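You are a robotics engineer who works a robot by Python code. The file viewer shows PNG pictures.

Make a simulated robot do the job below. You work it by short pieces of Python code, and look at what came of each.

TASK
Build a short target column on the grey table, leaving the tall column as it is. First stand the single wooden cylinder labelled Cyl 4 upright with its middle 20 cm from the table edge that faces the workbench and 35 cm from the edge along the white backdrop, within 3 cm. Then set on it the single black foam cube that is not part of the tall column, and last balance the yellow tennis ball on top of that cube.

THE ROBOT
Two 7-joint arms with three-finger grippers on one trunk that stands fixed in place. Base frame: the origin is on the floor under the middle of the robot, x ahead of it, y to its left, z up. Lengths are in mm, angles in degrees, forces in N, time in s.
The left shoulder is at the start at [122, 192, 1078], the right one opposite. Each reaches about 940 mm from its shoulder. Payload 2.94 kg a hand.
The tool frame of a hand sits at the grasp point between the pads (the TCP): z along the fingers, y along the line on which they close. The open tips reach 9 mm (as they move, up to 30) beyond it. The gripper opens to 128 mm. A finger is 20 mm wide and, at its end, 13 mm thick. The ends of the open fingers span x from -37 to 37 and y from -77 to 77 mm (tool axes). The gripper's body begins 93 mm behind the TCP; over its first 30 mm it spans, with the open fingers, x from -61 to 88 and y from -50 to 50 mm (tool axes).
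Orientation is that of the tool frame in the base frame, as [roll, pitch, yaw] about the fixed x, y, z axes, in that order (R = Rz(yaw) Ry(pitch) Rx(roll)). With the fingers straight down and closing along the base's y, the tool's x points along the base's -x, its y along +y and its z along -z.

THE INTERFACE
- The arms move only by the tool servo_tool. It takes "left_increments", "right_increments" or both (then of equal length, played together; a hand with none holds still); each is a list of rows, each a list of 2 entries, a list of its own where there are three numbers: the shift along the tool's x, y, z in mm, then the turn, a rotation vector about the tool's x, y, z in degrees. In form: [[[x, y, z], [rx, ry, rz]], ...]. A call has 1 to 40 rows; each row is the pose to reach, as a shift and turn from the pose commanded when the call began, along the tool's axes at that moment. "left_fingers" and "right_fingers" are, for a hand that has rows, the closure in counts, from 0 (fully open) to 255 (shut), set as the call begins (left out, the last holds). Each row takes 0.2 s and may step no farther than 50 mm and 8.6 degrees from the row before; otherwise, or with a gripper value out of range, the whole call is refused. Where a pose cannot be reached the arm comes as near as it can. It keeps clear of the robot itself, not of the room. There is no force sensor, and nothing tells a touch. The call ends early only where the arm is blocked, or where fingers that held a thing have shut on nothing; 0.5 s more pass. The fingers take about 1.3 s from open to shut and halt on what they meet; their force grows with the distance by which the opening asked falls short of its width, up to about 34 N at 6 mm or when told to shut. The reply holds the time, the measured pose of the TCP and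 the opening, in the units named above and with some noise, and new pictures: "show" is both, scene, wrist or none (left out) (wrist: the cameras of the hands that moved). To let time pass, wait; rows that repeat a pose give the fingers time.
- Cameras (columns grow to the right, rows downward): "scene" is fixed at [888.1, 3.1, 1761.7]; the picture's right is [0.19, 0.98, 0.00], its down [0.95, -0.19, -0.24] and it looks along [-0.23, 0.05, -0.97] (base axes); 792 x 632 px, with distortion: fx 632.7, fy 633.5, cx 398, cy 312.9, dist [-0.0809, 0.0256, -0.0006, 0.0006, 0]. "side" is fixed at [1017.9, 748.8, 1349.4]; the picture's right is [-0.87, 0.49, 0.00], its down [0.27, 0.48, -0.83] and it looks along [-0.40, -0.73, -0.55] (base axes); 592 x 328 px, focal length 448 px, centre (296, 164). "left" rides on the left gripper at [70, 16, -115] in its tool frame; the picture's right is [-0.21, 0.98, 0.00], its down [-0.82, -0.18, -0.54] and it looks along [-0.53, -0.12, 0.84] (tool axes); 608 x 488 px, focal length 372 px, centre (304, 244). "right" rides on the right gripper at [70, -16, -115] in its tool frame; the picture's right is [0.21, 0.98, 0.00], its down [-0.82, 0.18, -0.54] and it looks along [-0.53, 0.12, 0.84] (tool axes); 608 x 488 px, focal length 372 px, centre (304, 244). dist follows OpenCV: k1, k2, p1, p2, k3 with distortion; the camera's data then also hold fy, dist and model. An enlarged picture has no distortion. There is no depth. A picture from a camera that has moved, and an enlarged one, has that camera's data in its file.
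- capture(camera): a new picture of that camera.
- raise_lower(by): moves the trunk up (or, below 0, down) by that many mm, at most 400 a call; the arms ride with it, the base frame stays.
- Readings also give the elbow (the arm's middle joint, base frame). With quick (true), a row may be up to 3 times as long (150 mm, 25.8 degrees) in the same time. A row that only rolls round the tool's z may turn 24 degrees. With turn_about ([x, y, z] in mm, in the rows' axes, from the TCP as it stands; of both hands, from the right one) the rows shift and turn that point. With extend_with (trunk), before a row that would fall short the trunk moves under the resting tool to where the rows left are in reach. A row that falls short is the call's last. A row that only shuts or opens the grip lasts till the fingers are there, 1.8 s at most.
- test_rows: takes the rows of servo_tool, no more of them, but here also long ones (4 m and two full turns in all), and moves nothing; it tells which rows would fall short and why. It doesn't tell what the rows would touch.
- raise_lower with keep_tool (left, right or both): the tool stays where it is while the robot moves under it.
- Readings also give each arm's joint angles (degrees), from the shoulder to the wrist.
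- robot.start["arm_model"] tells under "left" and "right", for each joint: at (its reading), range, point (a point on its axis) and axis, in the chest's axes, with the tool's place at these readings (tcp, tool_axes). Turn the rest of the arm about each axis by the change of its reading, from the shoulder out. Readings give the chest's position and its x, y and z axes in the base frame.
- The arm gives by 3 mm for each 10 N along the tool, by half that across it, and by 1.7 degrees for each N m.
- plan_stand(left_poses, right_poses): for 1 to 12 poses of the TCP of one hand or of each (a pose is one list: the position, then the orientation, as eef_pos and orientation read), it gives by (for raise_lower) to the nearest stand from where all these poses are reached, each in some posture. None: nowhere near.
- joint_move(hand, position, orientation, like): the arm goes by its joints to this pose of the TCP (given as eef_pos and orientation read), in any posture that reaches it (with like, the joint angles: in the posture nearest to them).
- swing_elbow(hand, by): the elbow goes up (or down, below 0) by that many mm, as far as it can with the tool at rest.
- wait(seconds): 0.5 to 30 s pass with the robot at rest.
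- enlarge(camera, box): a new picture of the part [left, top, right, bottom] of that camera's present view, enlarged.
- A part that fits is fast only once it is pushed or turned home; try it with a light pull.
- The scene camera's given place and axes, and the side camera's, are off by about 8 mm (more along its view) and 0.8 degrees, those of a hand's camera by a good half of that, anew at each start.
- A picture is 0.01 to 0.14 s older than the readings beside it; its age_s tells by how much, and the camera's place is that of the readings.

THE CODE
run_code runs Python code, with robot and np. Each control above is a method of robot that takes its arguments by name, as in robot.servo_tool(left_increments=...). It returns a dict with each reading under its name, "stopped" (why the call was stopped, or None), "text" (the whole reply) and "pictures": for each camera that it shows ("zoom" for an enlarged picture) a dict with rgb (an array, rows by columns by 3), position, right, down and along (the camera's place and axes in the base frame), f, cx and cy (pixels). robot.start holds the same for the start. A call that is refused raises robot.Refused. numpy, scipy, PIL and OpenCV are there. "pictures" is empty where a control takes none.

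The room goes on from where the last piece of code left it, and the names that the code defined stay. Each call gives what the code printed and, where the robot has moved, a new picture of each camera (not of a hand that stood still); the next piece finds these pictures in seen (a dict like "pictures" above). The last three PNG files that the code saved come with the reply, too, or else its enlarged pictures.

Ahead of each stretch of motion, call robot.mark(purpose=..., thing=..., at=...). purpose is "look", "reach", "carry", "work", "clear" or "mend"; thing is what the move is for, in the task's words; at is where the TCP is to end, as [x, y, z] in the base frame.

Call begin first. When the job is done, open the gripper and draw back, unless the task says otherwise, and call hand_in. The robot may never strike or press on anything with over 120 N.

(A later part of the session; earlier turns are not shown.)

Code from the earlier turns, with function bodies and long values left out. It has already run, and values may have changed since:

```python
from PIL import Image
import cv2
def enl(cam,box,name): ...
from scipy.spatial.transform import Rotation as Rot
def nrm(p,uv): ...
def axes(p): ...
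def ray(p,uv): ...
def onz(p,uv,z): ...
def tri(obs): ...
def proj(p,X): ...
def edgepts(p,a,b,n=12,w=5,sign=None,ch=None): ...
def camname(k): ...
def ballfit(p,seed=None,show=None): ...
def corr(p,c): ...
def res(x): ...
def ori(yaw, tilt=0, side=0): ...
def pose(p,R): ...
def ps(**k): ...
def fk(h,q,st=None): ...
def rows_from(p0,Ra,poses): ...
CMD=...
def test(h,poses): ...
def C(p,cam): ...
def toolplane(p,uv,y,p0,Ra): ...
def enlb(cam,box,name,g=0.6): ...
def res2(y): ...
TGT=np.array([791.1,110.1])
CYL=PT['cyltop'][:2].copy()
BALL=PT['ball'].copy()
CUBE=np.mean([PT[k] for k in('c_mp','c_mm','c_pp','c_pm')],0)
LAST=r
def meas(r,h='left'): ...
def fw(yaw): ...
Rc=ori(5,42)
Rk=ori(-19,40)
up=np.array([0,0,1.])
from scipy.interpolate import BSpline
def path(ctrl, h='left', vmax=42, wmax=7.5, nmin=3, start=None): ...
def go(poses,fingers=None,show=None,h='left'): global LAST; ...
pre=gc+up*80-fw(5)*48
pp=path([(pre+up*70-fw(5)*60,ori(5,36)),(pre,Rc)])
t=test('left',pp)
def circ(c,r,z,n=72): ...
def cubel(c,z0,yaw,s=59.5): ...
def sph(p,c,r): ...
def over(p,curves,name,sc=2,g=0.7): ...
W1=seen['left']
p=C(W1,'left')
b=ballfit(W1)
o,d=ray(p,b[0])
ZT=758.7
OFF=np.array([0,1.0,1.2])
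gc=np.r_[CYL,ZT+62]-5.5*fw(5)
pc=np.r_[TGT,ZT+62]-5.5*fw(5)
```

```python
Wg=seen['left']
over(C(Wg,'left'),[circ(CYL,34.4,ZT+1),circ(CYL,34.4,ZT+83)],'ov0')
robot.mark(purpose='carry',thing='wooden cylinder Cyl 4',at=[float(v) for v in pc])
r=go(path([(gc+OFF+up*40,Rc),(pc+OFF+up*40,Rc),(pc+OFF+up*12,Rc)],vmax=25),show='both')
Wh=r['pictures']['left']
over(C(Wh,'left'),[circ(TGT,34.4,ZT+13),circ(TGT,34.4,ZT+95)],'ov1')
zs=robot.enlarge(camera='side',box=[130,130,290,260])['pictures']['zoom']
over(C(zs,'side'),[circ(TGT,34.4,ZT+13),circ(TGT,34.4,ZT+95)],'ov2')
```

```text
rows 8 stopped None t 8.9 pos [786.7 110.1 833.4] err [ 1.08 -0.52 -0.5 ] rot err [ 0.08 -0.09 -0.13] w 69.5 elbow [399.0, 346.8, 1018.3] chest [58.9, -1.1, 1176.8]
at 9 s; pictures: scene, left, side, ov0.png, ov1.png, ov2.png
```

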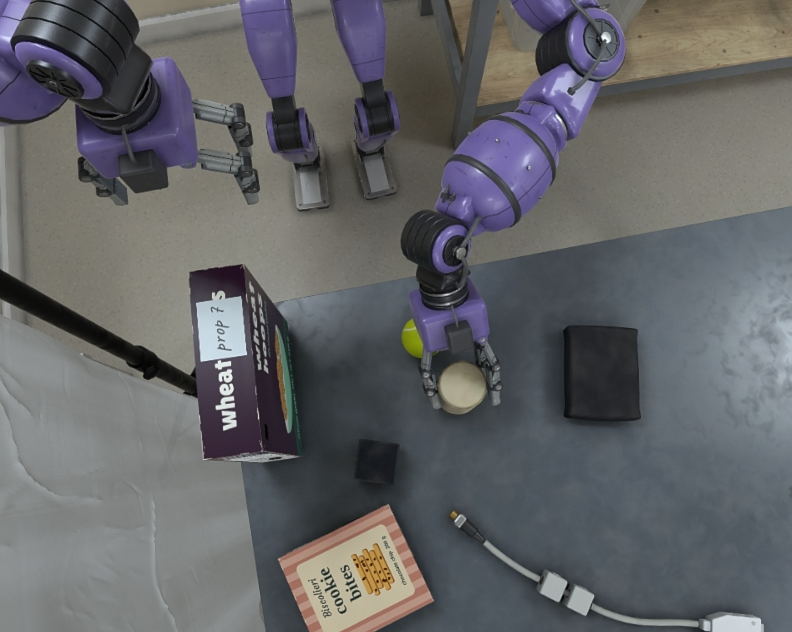

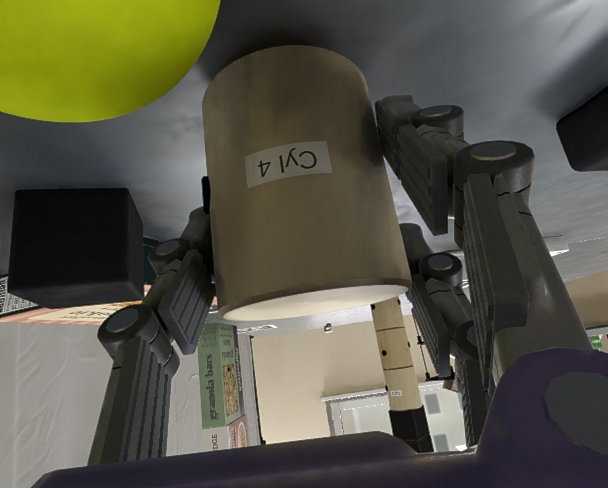

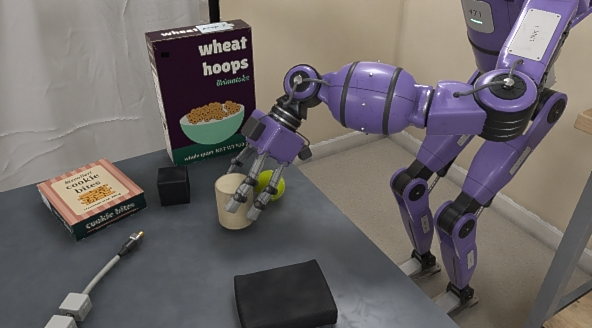

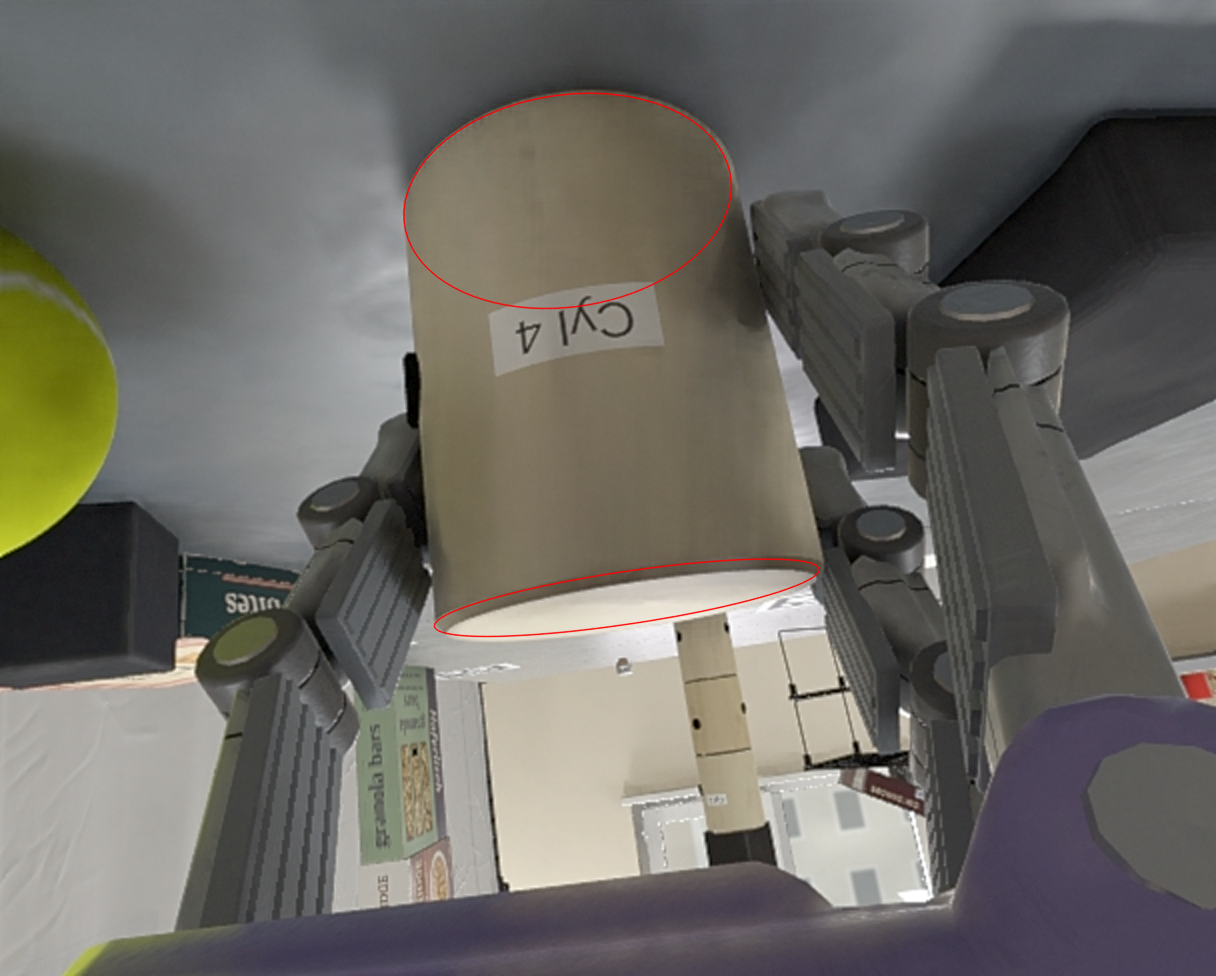

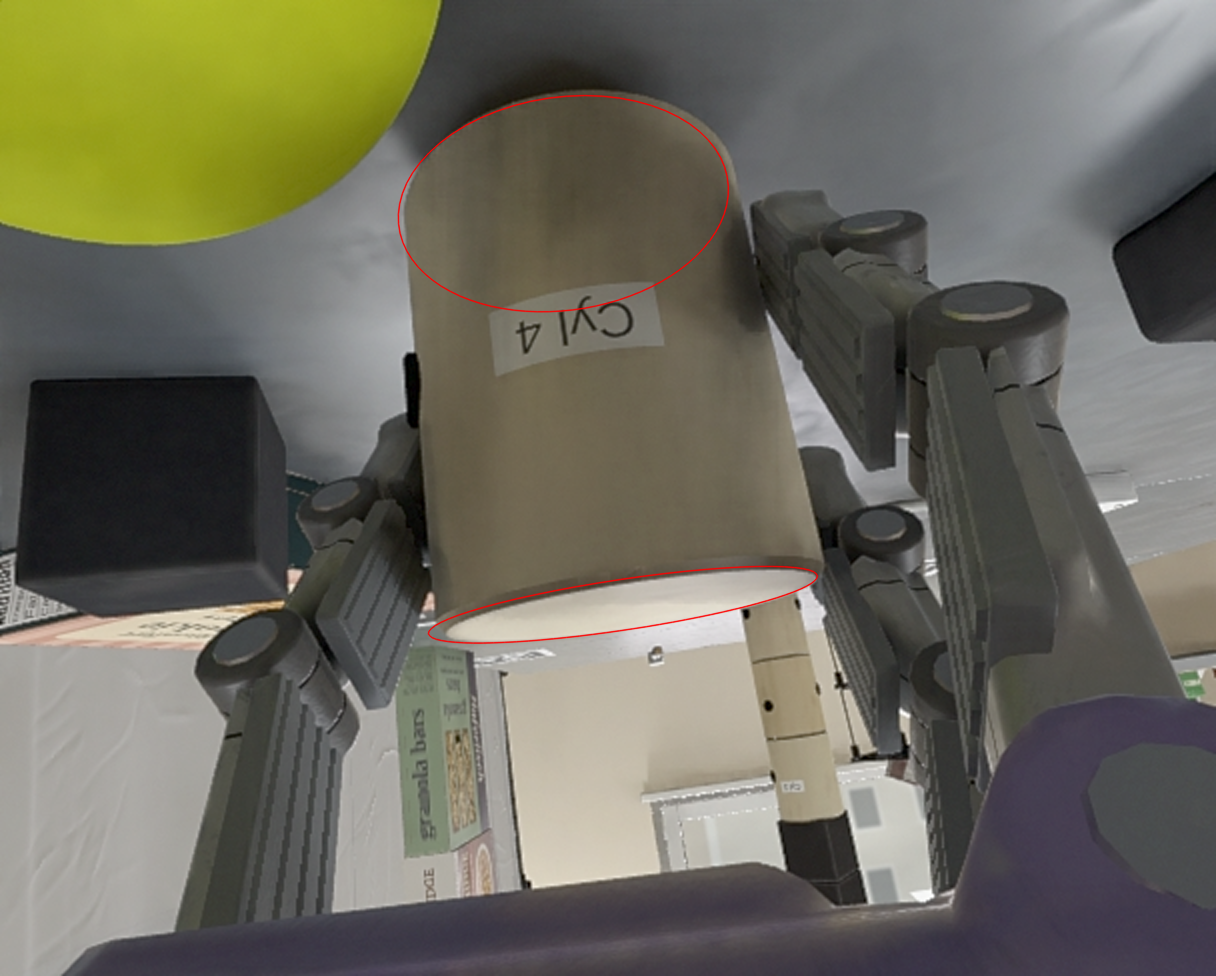

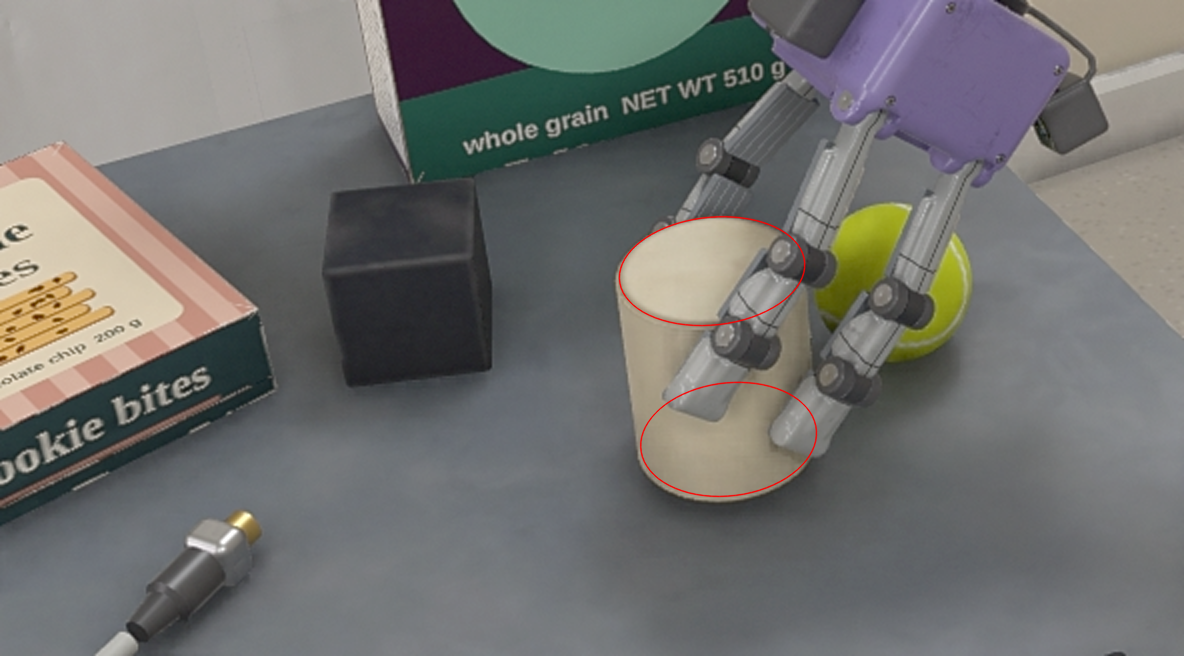

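```python
r=go(path([(pc+OFF+up*0.0,Rc)],vmax=8))
robot.mark(purpose='clear',thing='wooden cylinder Cyl 4',at=[float(v) for v in pc+up*90-fw(5)*20])
r=go([CMD['left']],fingers=68,show='both')
def boxpts(lo,hi,s=6):
    g=[np.linspace(a,b,max(2,int(abs(b-a)/s)+1)) for a,b in zip(lo,hi)]; return np.array(np.meshgrid(*g)).reshape(3,-1).T
def grip_pts(w):
    ext=np.sqrt(57**2-(w/2-19.5)**2)-np.sqrt(57**2-44.5**2); zt=9+ext; P=[]
    for xc,sy in((0,-1),(27,1),(-27,1)):
        q=[boxpts([xc-10,w/2,zt-30],[xc+10,w/2+13,zt],4),boxpts([xc-11,w/2,zt-78],[xc+11,w/2+23,zt-24],5)]
        for s in np.linspace(0,1,8): q.append(boxpts([xc-10,-11,-4],[xc+10,10,4])+[0,(w/2+14)*(1-s)+33.5*s,(zt-69)*(1-s)-96*s])
        P.append(np.vstack(q)*[1,sy,1])
    P+=[boxpts([-61,-50,-165],[88,50,-93],8),boxpts([-50,-50,-290],[50,50,-165],12)]
    return np.vstack(P)
def dbox(P,c,yaw,half):
    q=abs(Rot.from_euler('z',-yaw,degrees=True).apply(P-c))-half; return np.linalg.norm(np.maximum(q,0),axis=1)+np.minimum(q.max(1),0)
def dcyl(P,c,r,z1):
    q=np.c_[np.linalg.norm(P[:,:2]-c,axis=1)-r,P[:,2]-z1]; return np.linalg.norm(np.maximum(q,0),axis=1)+np.minimum(q.max(1),0)
OBS={'table':lambda P:P[:,2]-ZT,'cyl':lambda P:dcyl(P,TGT+[1,0.5],35,ZT+85),'ball':lambda P:np.linalg.norm(P-BALL,axis=1)-33,
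 'cereal':lambda P:dbox(P,np.array([734.3,-170.8,910]),-2.5,[108,32.5,151]),'cookie':lambda P:dbox(P,np.array([1030.9,-92.6,779]),14.8,[74.5,89,21]),
 'cube':lambda P:dbox(P,np.r_[CUBE[:2],ZT+30],-19,[30,30,30])}
def clear(poses,w,extra=None,start=None):
    G=grip_pts(w) if extra is None else extra; L=[start or CMD['left']]+list(poses); out={k:1e9 for k in OBS}
    for (a,Ra),(b,Rb) in zip(L,L[1:]):
        for s in(.34,.67,1):
            P=(Ra*Rot.from_rotvec((Ra.inv()*Rb).as_rotvec()*s)).apply(G)+np.array(a)*(1-s)+np.array(b)*s
            for k in OBS: out[k]=min(out[k],OBS[k](P).min())
    return {k:round(float(v),1) for k,v in out.items()}
gk=np.r_[CUBE[:2],ZT+54]-12*fw(-19); prek=gk+up*68-fw(-19)*22
p1=path([(pc+up*115-fw(5)*20,Rc),(np.r_[prek[:2],0]+up*(ZT+175)-fw(-19)*10,Rk),(prek+OFF,Rk)],vmax=38)
print(len(p1),clear(p1,94),clear(p1[3:],94,start=p1[2]),test('left',p1+[(gk,Rk)]));print(np.array([q for q,_ in p1]))
print(clear([(gk,Rk)],94,start=p1[-1]),clear([(gk,Rk)],60,start=(gk,Rk)))
```

```text
rows 3 stopped None t 9.7 pos [785.9 110.5 822.2] err [ 0.28 -0.12  0.3 ] rot err [ 0.08 -0.09 -0.13] w 69.5 elbow [394.3, 346.3, 1016.6] chest [58.7, -1.1, 1176.9]
rows 1 stopped None t 10.5 pos [786.5 110.5 821.7] err [ 0.88 -0.12 -0.2 ] rot err [ 0.08 -0.09 -0.13] w 93.4 elbow [394.3, 346.3, 1016.6] chest [58.6, -1.1, 1176.9]
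9 {'table': 25.3, 'cyl': 8.1, 'ball': 27.9, 'cereal': 55.0, 'cookie': 101.2, 'cube': 33.2} {'table': 81.6, 'cyl': 22.5, 'ball': 79.1, 'cereal': 55.0, 'cookie': 101.2, 'cube': 33.2} every row is in reach
[[783.59 110.14 834.05]
 [779.62 106.91 864.31]
 [778.3   97.19 898.8 ]
 [784.48  75.78 926.37]
 [799.42  44.7  934.68]
 [816.72  13.7  929.41]
 [832.05  -9.8  911.55]
 [839.61 -17.64 890.28]
 [841.37 -18.44 881.9 ]]
{'table': 12.4, 'cyl': 20.9, 'ball': 35.7, 'cereal': 47.8, 'cookie': 39.0, 'cube': 16.7} {'table': 7.7, 'cyl': 22.0, 'ball': 35.7, 'cereal': 63.7, 'cookie': 26.8, 'cube': -0.0}
at 11 s; pictures: scene, left, side
```

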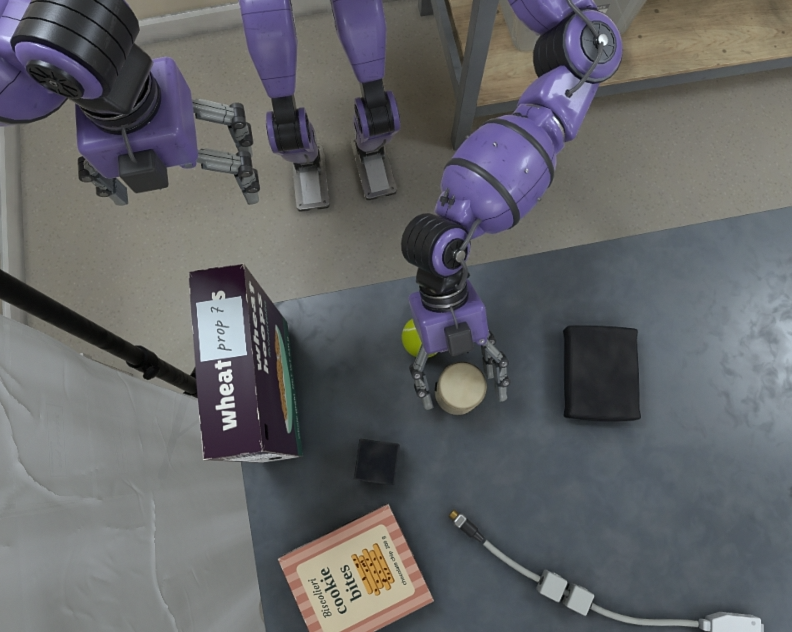

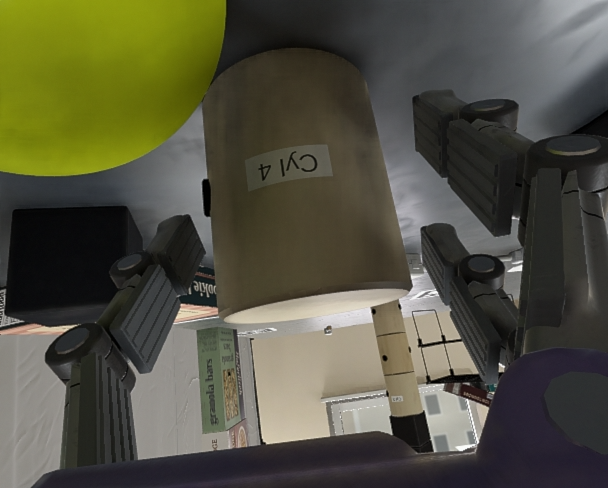

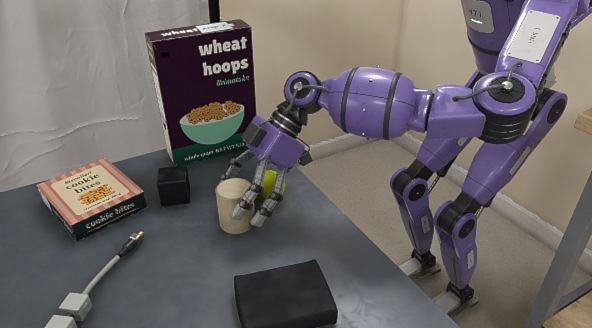

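```python
p1=path([(pc+OFF+up*60-fw(5)*14,Rc),(pc+OFF+up*120-fw(5)*15,Rc),(np.r_[prek[:2],0]+up*(ZT+175)-fw(-19)*10,Rk),(prek+OFF,Rk)],vmax=38)
t=test('left',p1+[(gk,Rk)]);print(len(p1),clear(p1,94),t)
robot.mark(purpose='reach',thing='black foam cube',at=[float(v) for v in gk])
r=go(p1,show='both'); W2=r['pictures']['left']
over(C(W2,'left'),cubel(CUBE,ZT,-19),'ov0',g=0.5)
zs=robot.enlarge(camera='side',box=[130,130,290,260])['pictures']['zoom']
over(C(zs,'side'),[circ(TGT,34.7,ZT+1),circ(TGT,34.7,ZT+83)]+cubel(CUBE,ZT,-19),'ov2')
zc=robot.enlarge(camera='scene',box=[410,345,510,430])['pictures']['zoom']
over(C(zc,'scene'),[circ(TGT,34.7,ZT+1),circ(TGT,34.7,ZT+83)],'ov1',sc=1)
```

```text
10 {'table': 24.8, 'cyl': 11.4, 'ball': 27.7, 'cereal': 55.0, 'cookie': 101.2, 'cube': 33.2} every row is in reach
rows 10 stopped None t 13.0 pos [842.4 -19.3 880.8] err [ 1.03 -0.86 -1.1 ] rot err [-0.   0.   0.2] w 93.4 elbow [440.3, 245.3, 1037.7] chest [60.6, -1.4, 1178.7]
at 13 s; pictures: scene, left, side, ov0.png, ov2.png, ov1.png
```

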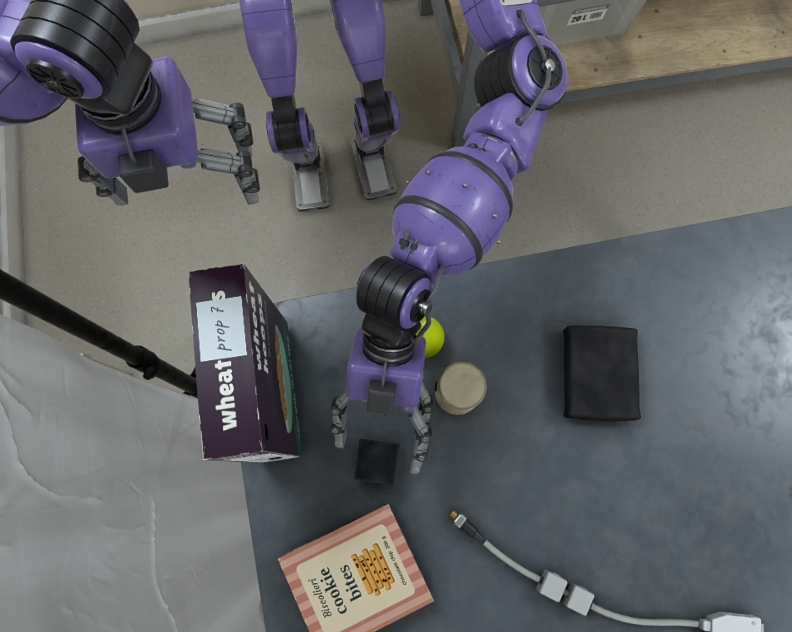

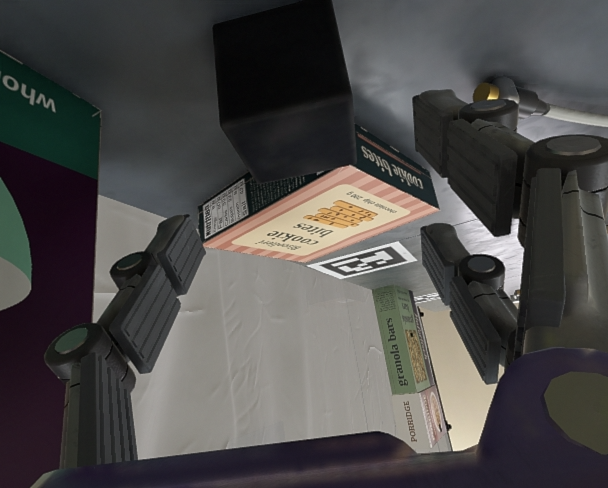

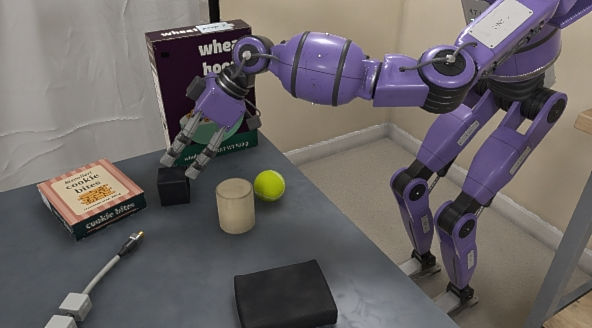

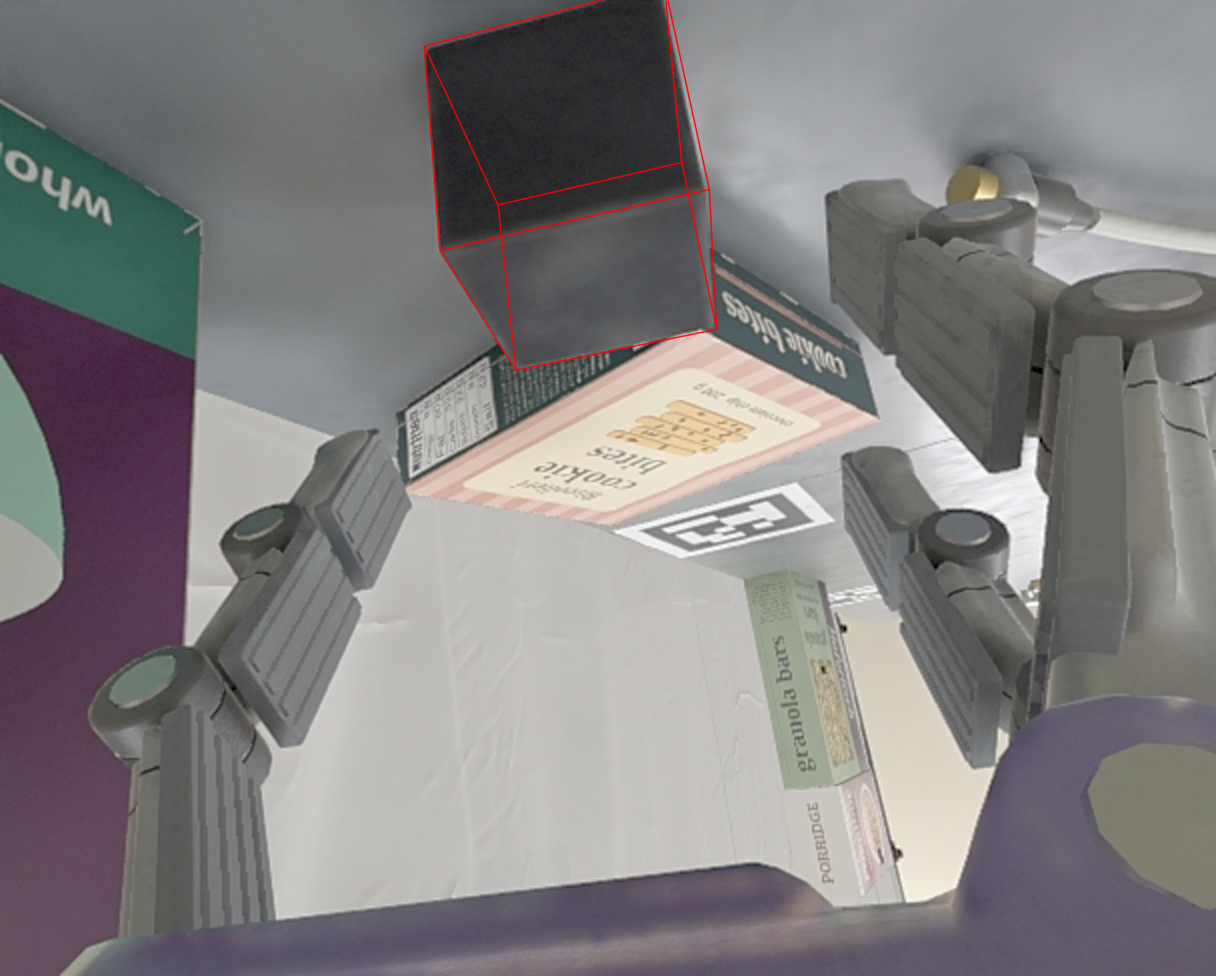

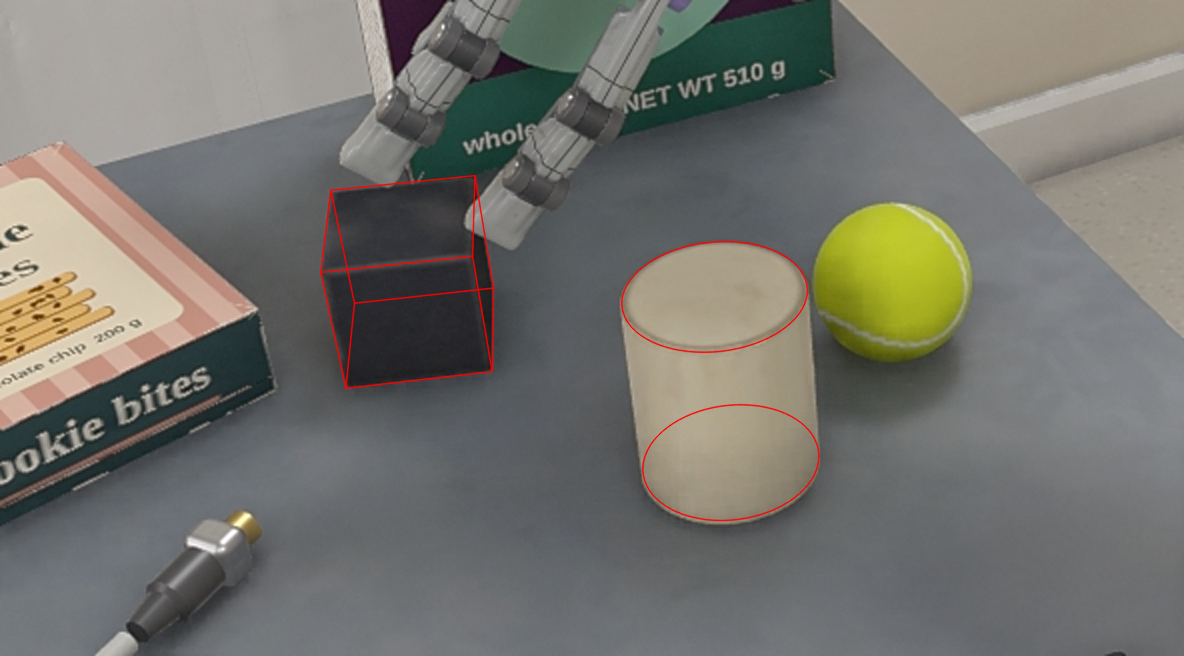

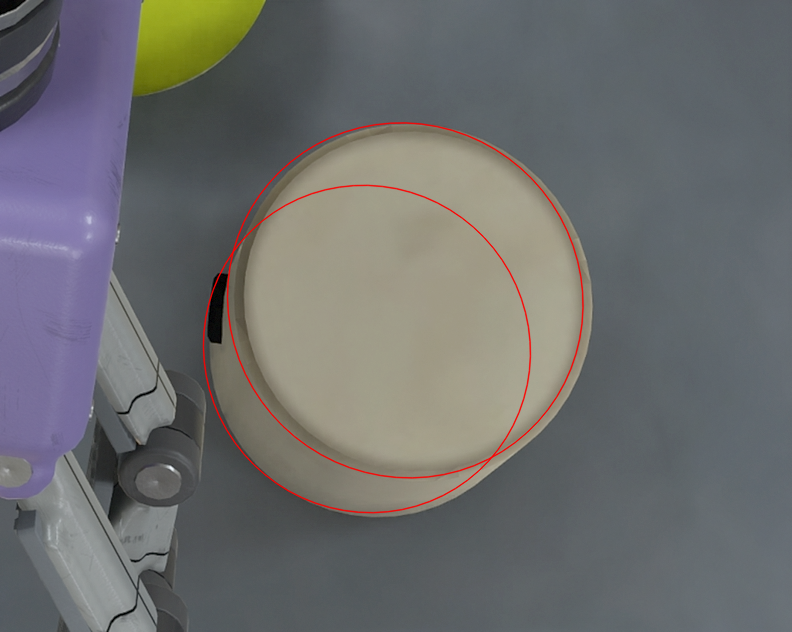

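```python
COL=onz(C(zc,'scene'),(413.5,303),ZT+83)[:2];print(COL)
OFF=np.array([-0.7,0.8,1.0])
r=go(path([(gk+OFF,Rk)],vmax=22))
r=go([CMD['left']],fingers=146,show='both'); Gk=r
over(C(r['pictures']['left'],'left'),cubel(CUBE,ZT,-19),'ov0',g=0.5)
zs=robot.enlarge(camera='side',box=[130,130,290,260])['pictures']['zoom']
over(C(zs,'side'),cubel(CUBE,ZT,-19),'ov2')
```

```text
[792.33 111.58]
rows 5 stopped None t 14.4 pos [861.  -26.1 813. ] err [-0.47 -0.29 -0.7 ] rot err [-0.03 -0.09 -0.  ] w 93.4 elbow [437.4, 209.4, 1020.0] chest [60.6, -1.5, 1178.7]
rows 1 stopped None t 15.8 pos [861. -26. 813.] err [-0.47 -0.19 -0.7 ] rot err [-0.07  0.02  0.14] w 59.5 elbow [437.4, 209.4, 1020.0] chest [60.6, -1.5, 1178.7]
at 16 s; pictures: scene, left, side, ov0.png, ov2.png
```

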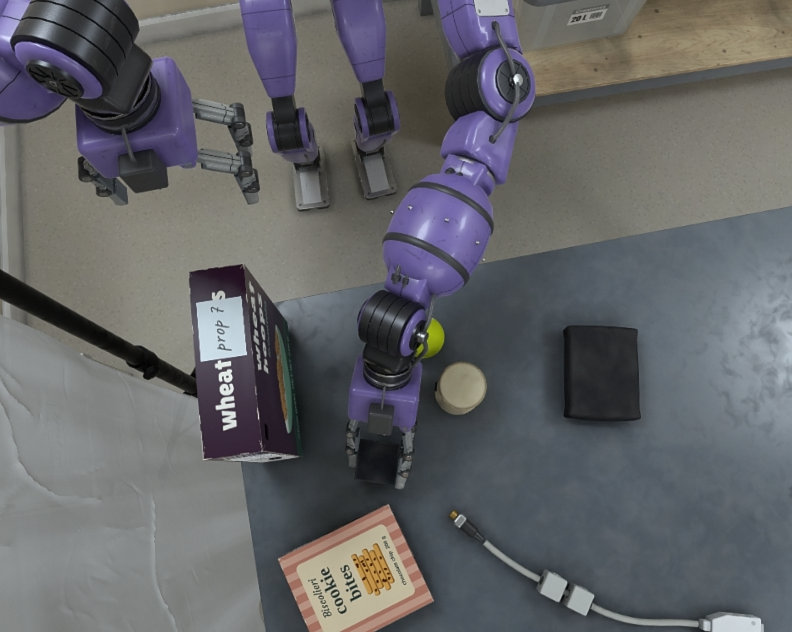

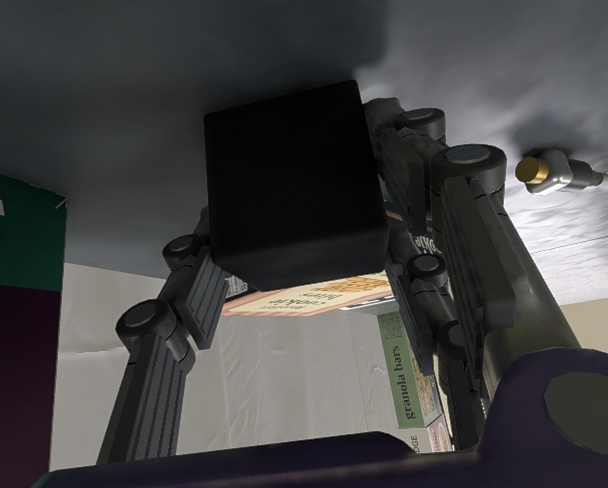

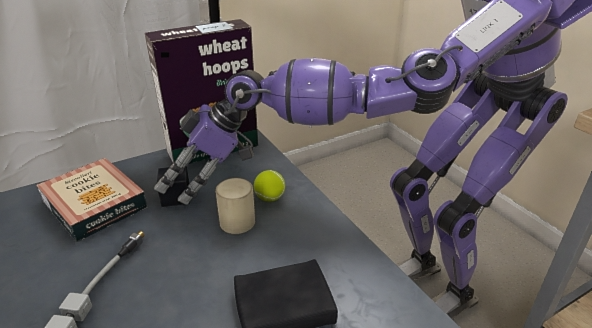

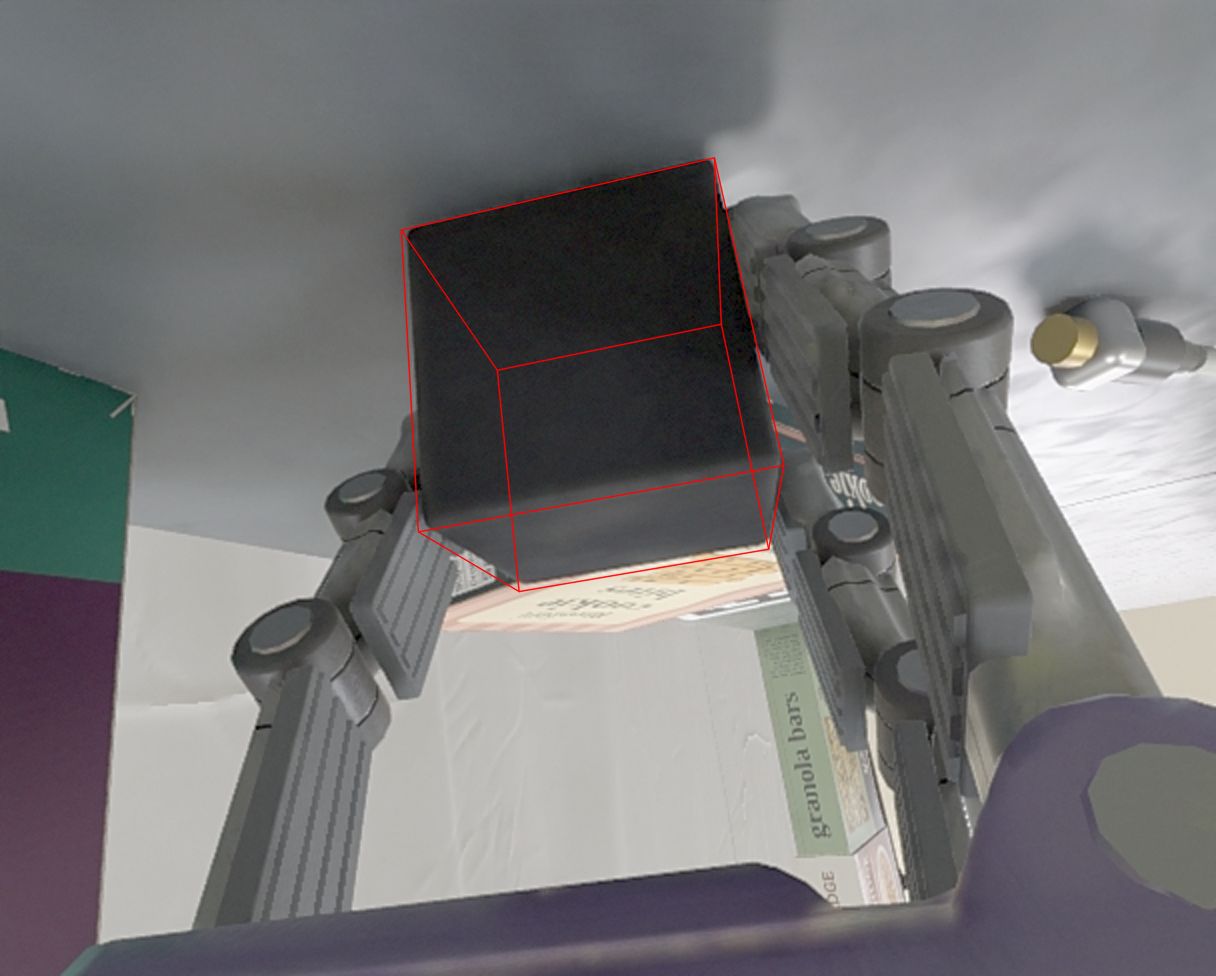

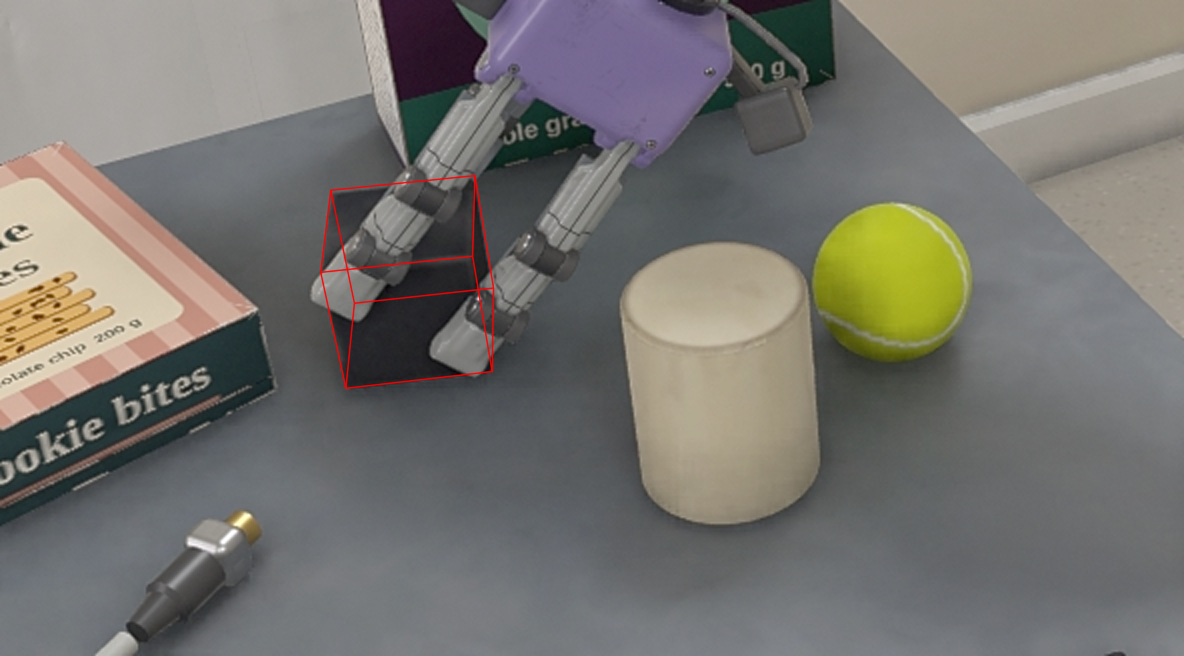

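```python
COL=np.array([792.1,111.4])
gm,_=meas(Gk); pk=gm+np.r_[COL-CUBE[:2],85]
held=Rk.inv().apply(Rot.from_euler('z',-19,degrees=True).apply(boxpts([-30,-30,0],[30,30,60]))+np.r_[CUBE[:2],ZT]-gm)
del OBS['cube']
p2=path([(gm+up*70-fw(-19)*12,Rk),(gm+up*135-fw(-19)*30+fw(71)*12,Rk),(pk+OFF+up*52,Rk),(pk+OFF+up*12,Rk)],vmax=34)
t=test('left',p2+[(pk,Rk)]);cl=clear(p2,60);print(len(p2),cl,clear(p2[:-2],60,extra=held),t)
if 'every row' in t and cl['cyl']>15:
    robot.mark(purpose='carry',thing='black foam cube',at=[float(v) for v in pk])
    r=go(p2,show='both'); W3=r['pictures']['left']
    cur=[circ(COL,34.8,ZT+1),circ(COL,34.8,ZT+83)]+cubel(COL,ZT+97,-19)
    over(C(W3,'left'),cur,'ov0',g=0.5)
    zs=robot.enlarge(camera='side',box=[170,115,300,240])['pictures']['zoom']
    over(C(zs,'side'),cur,'ov2')
    zc=robot.enlarge(camera='scene',box=[410,335,520,425])['pictures']['zoom']
    over(C(zc,'scene'),cur,'ov1',sc=1)
```

```text
11 {'table': 11.8, 'cyl': 21.5, 'ball': 37.2, 'cereal': 64.4, 'cookie': 30.4} {'table': 3.8, 'cyl': 36.0, 'ball': 73.2, 'cereal': 86.5, 'cookie': 27.8} every row is in reach
rows 11 stopped None t 18.5 pos [778.6 116.  910.1] err [-0.28 -0.71 -0.9 ] rot err [-0.07  0.02  0.14] w 59.5 elbow [383.6, 389.2, 1039.4] chest [59.7, 0.1, 1177.3]
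at 18 s; pictures: scene, left, side, ov0.png, ov2.png, ov1.png
```

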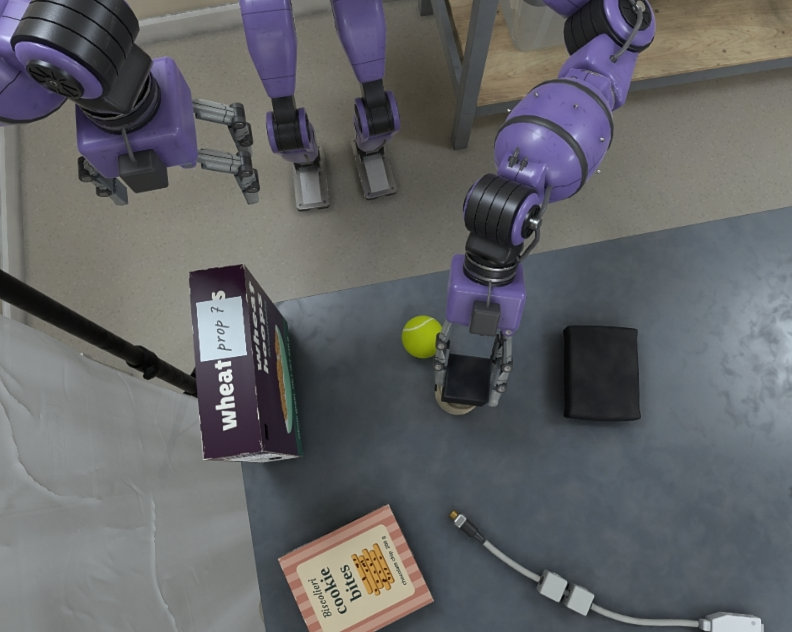

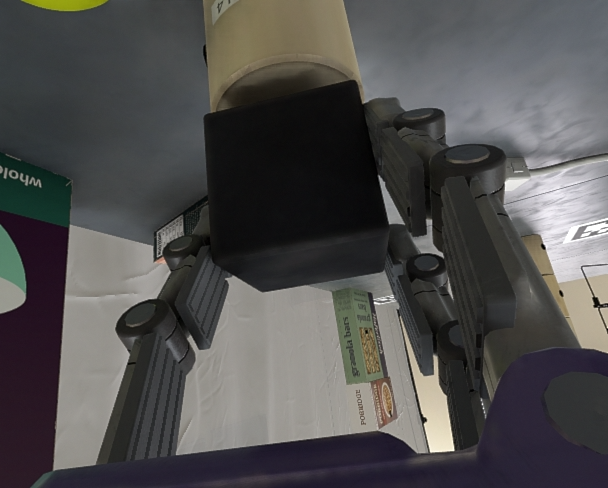

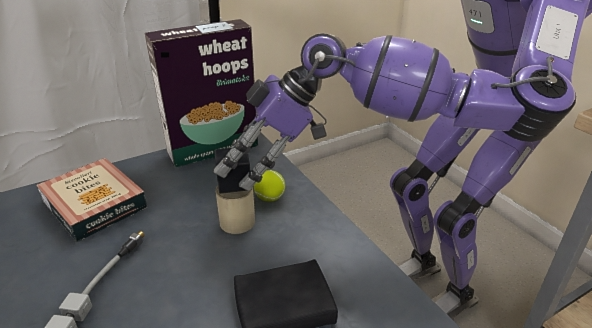

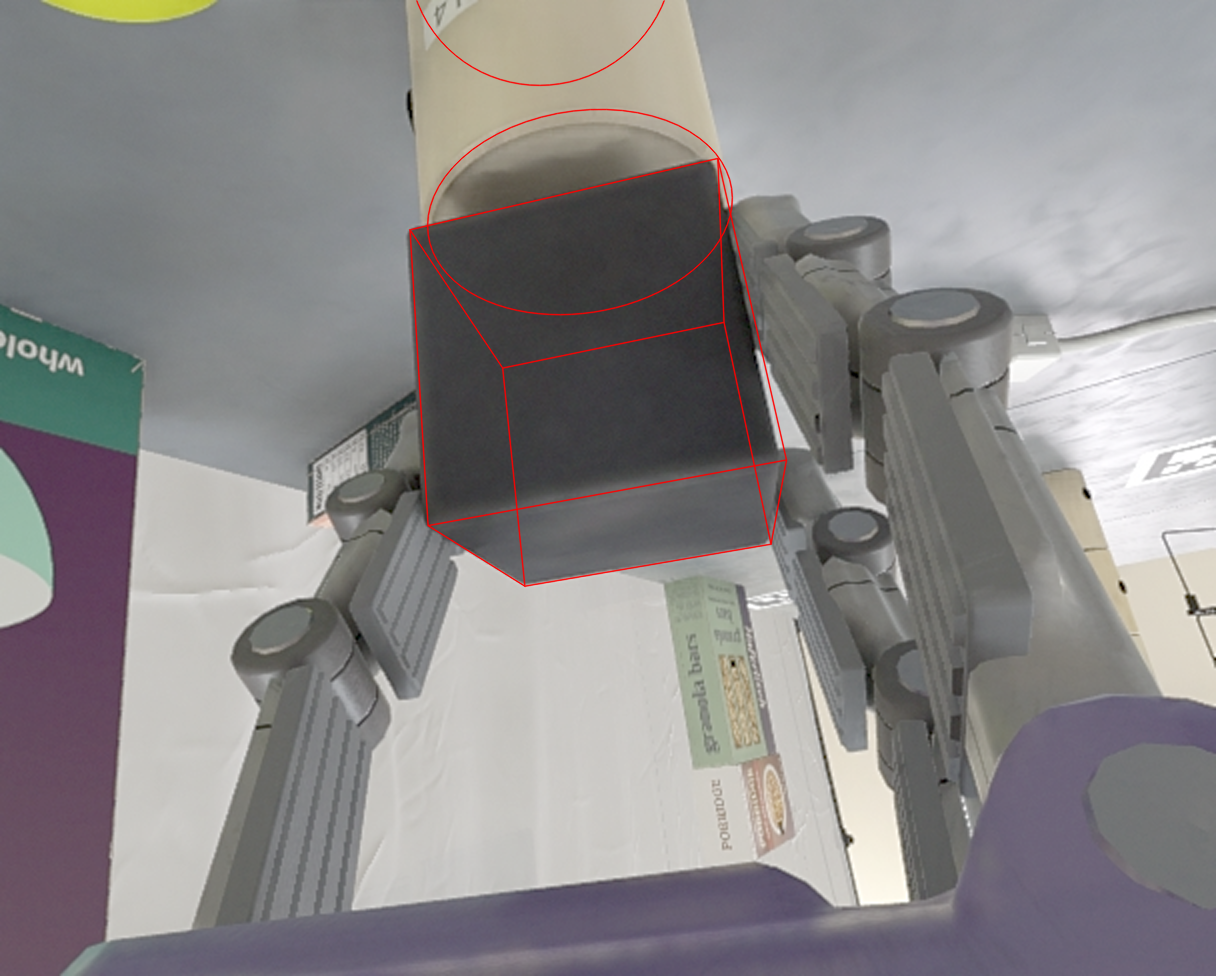

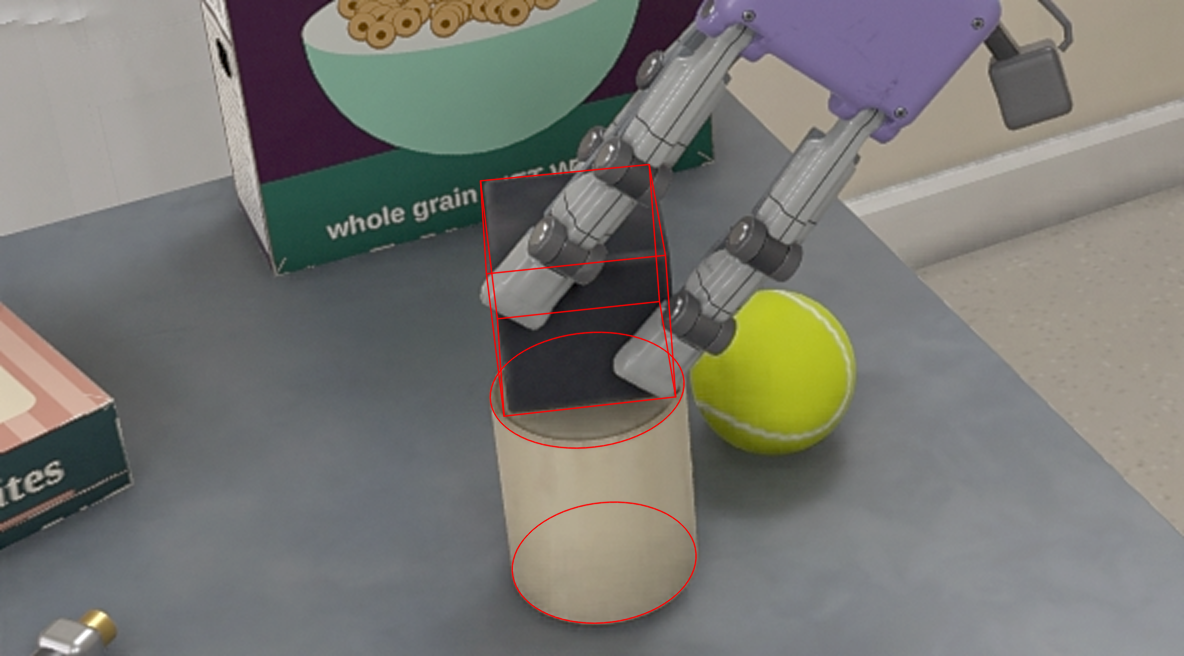

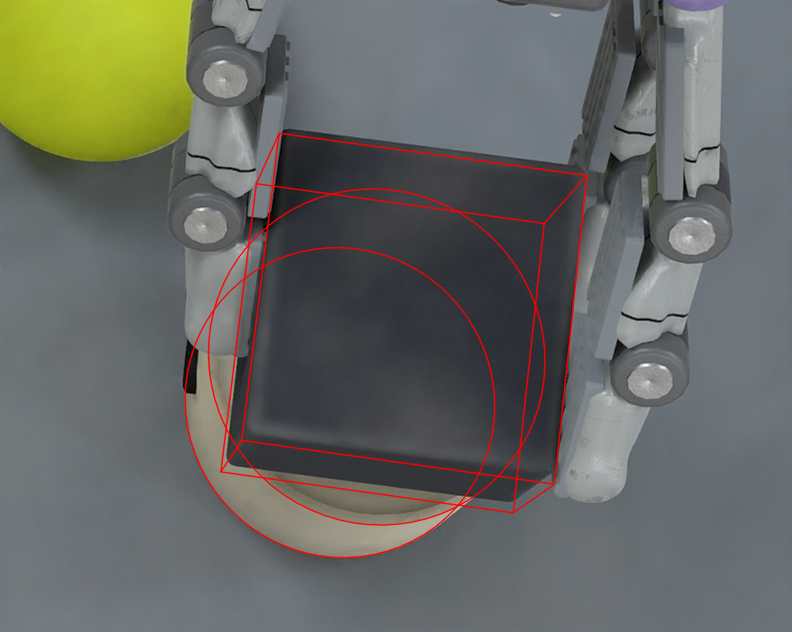

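```python
r=go(path([(CMD['left'][0]+np.array([0.9,0,-11.8]),Rk)],vmax=7),show='wrist'); W4=r['pictures']['left']
robot.mark(purpose='clear',thing='black foam cube',at=[float(v) for v in pk+up*20-fw(-19)*70])
r=go([CMD['left']],fingers=62,show='both'); W5=r['pictures']['left']
cur=[circ(COL,34.8,ZT+1),circ(COL,34.8,ZT+83.5)]+cubel(COL,ZT+85.3,-19,59.2)
over(C(W5,'left'),cur,'ov0',g=0.5)
OBS['cyl']=lambda P:dcyl(P,COL,35,ZT+85.3)
OBS['cube']=lambda P:dbox(P,np.r_[COL,ZT+115],-19,[30,30,30])
BALL=np.array([700.3,74.1,791.3]); TOP=np.r_[COL,ZT+85.3+59.2+32.8]
def tcp_for(c,R,zb=15,yb=0): return np.array(c)-R.apply([0,yb,zb])
for yg in (0,):
  for yp in (-19,):
    for tp in (12,14,15,16,18,20):
        Rg=ori(yg,12);Rp=ori(yp,tp)
        print(yg,yp,tp,test('left',[(pk+up*20-fw(-19)*80,Rk),(tcp_for(BALL,Rg,90),Rg),(tcp_for(BALL,Rg),Rg),(tcp_for(BALL+up*170,Rg),ori(-10,tp+4)),(tcp_for(TOP+up*25,ori(yp,tp+2)),ori(yp,tp+2)),(tcp_for(TOP+up*10,Rp),Rp),(tcp_for(TOP,Rp),Rp)]))
```

```text
rows 3 stopped None t 19.4 pos [779.1 115.8 899.6] err [-0.68 -0.91  0.4 ] rot err [-0.07  0.02  0.04] w 59.5 elbow [380.8, 382.9, 1029.6] chest [59.7, 0.2, 1177.3]
rows 1 stopped None t 20.1 pos [779.  115.7 899.6] err [-0.78 -1.01  0.4 ] rot err [-0.07  0.02  0.04] w 96.4 elbow [381.0, 383.4, 1032.3] chest [59.6, 0.1, 1177.3]
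0 -19 12 left hand would fall short: row 5, 6, 7 (row 5: the arm would meet the robot's body; short by 25.0 mm and 2.0 degrees; the last pose is in reach with the trunk moved by 50.0 mm; with extend_with the robot looks for a place from which the rows are in reach)
0 -19 14 left hand would fall short: row 5 (row 5: the arm would meet the robot's body; short by 12.0 mm and 1.0 degrees; another posture of the arm reaches the last pose; with extend_with the robot looks for a place from which the rows are in reach)
0 -19 15 every row is in reach
0 -19 16 every row is in reach
0 -19 18 every row is in reach
0 -19 20 every row is in reach
at 20 s; pictures: scene, left, side, ov0.png
```

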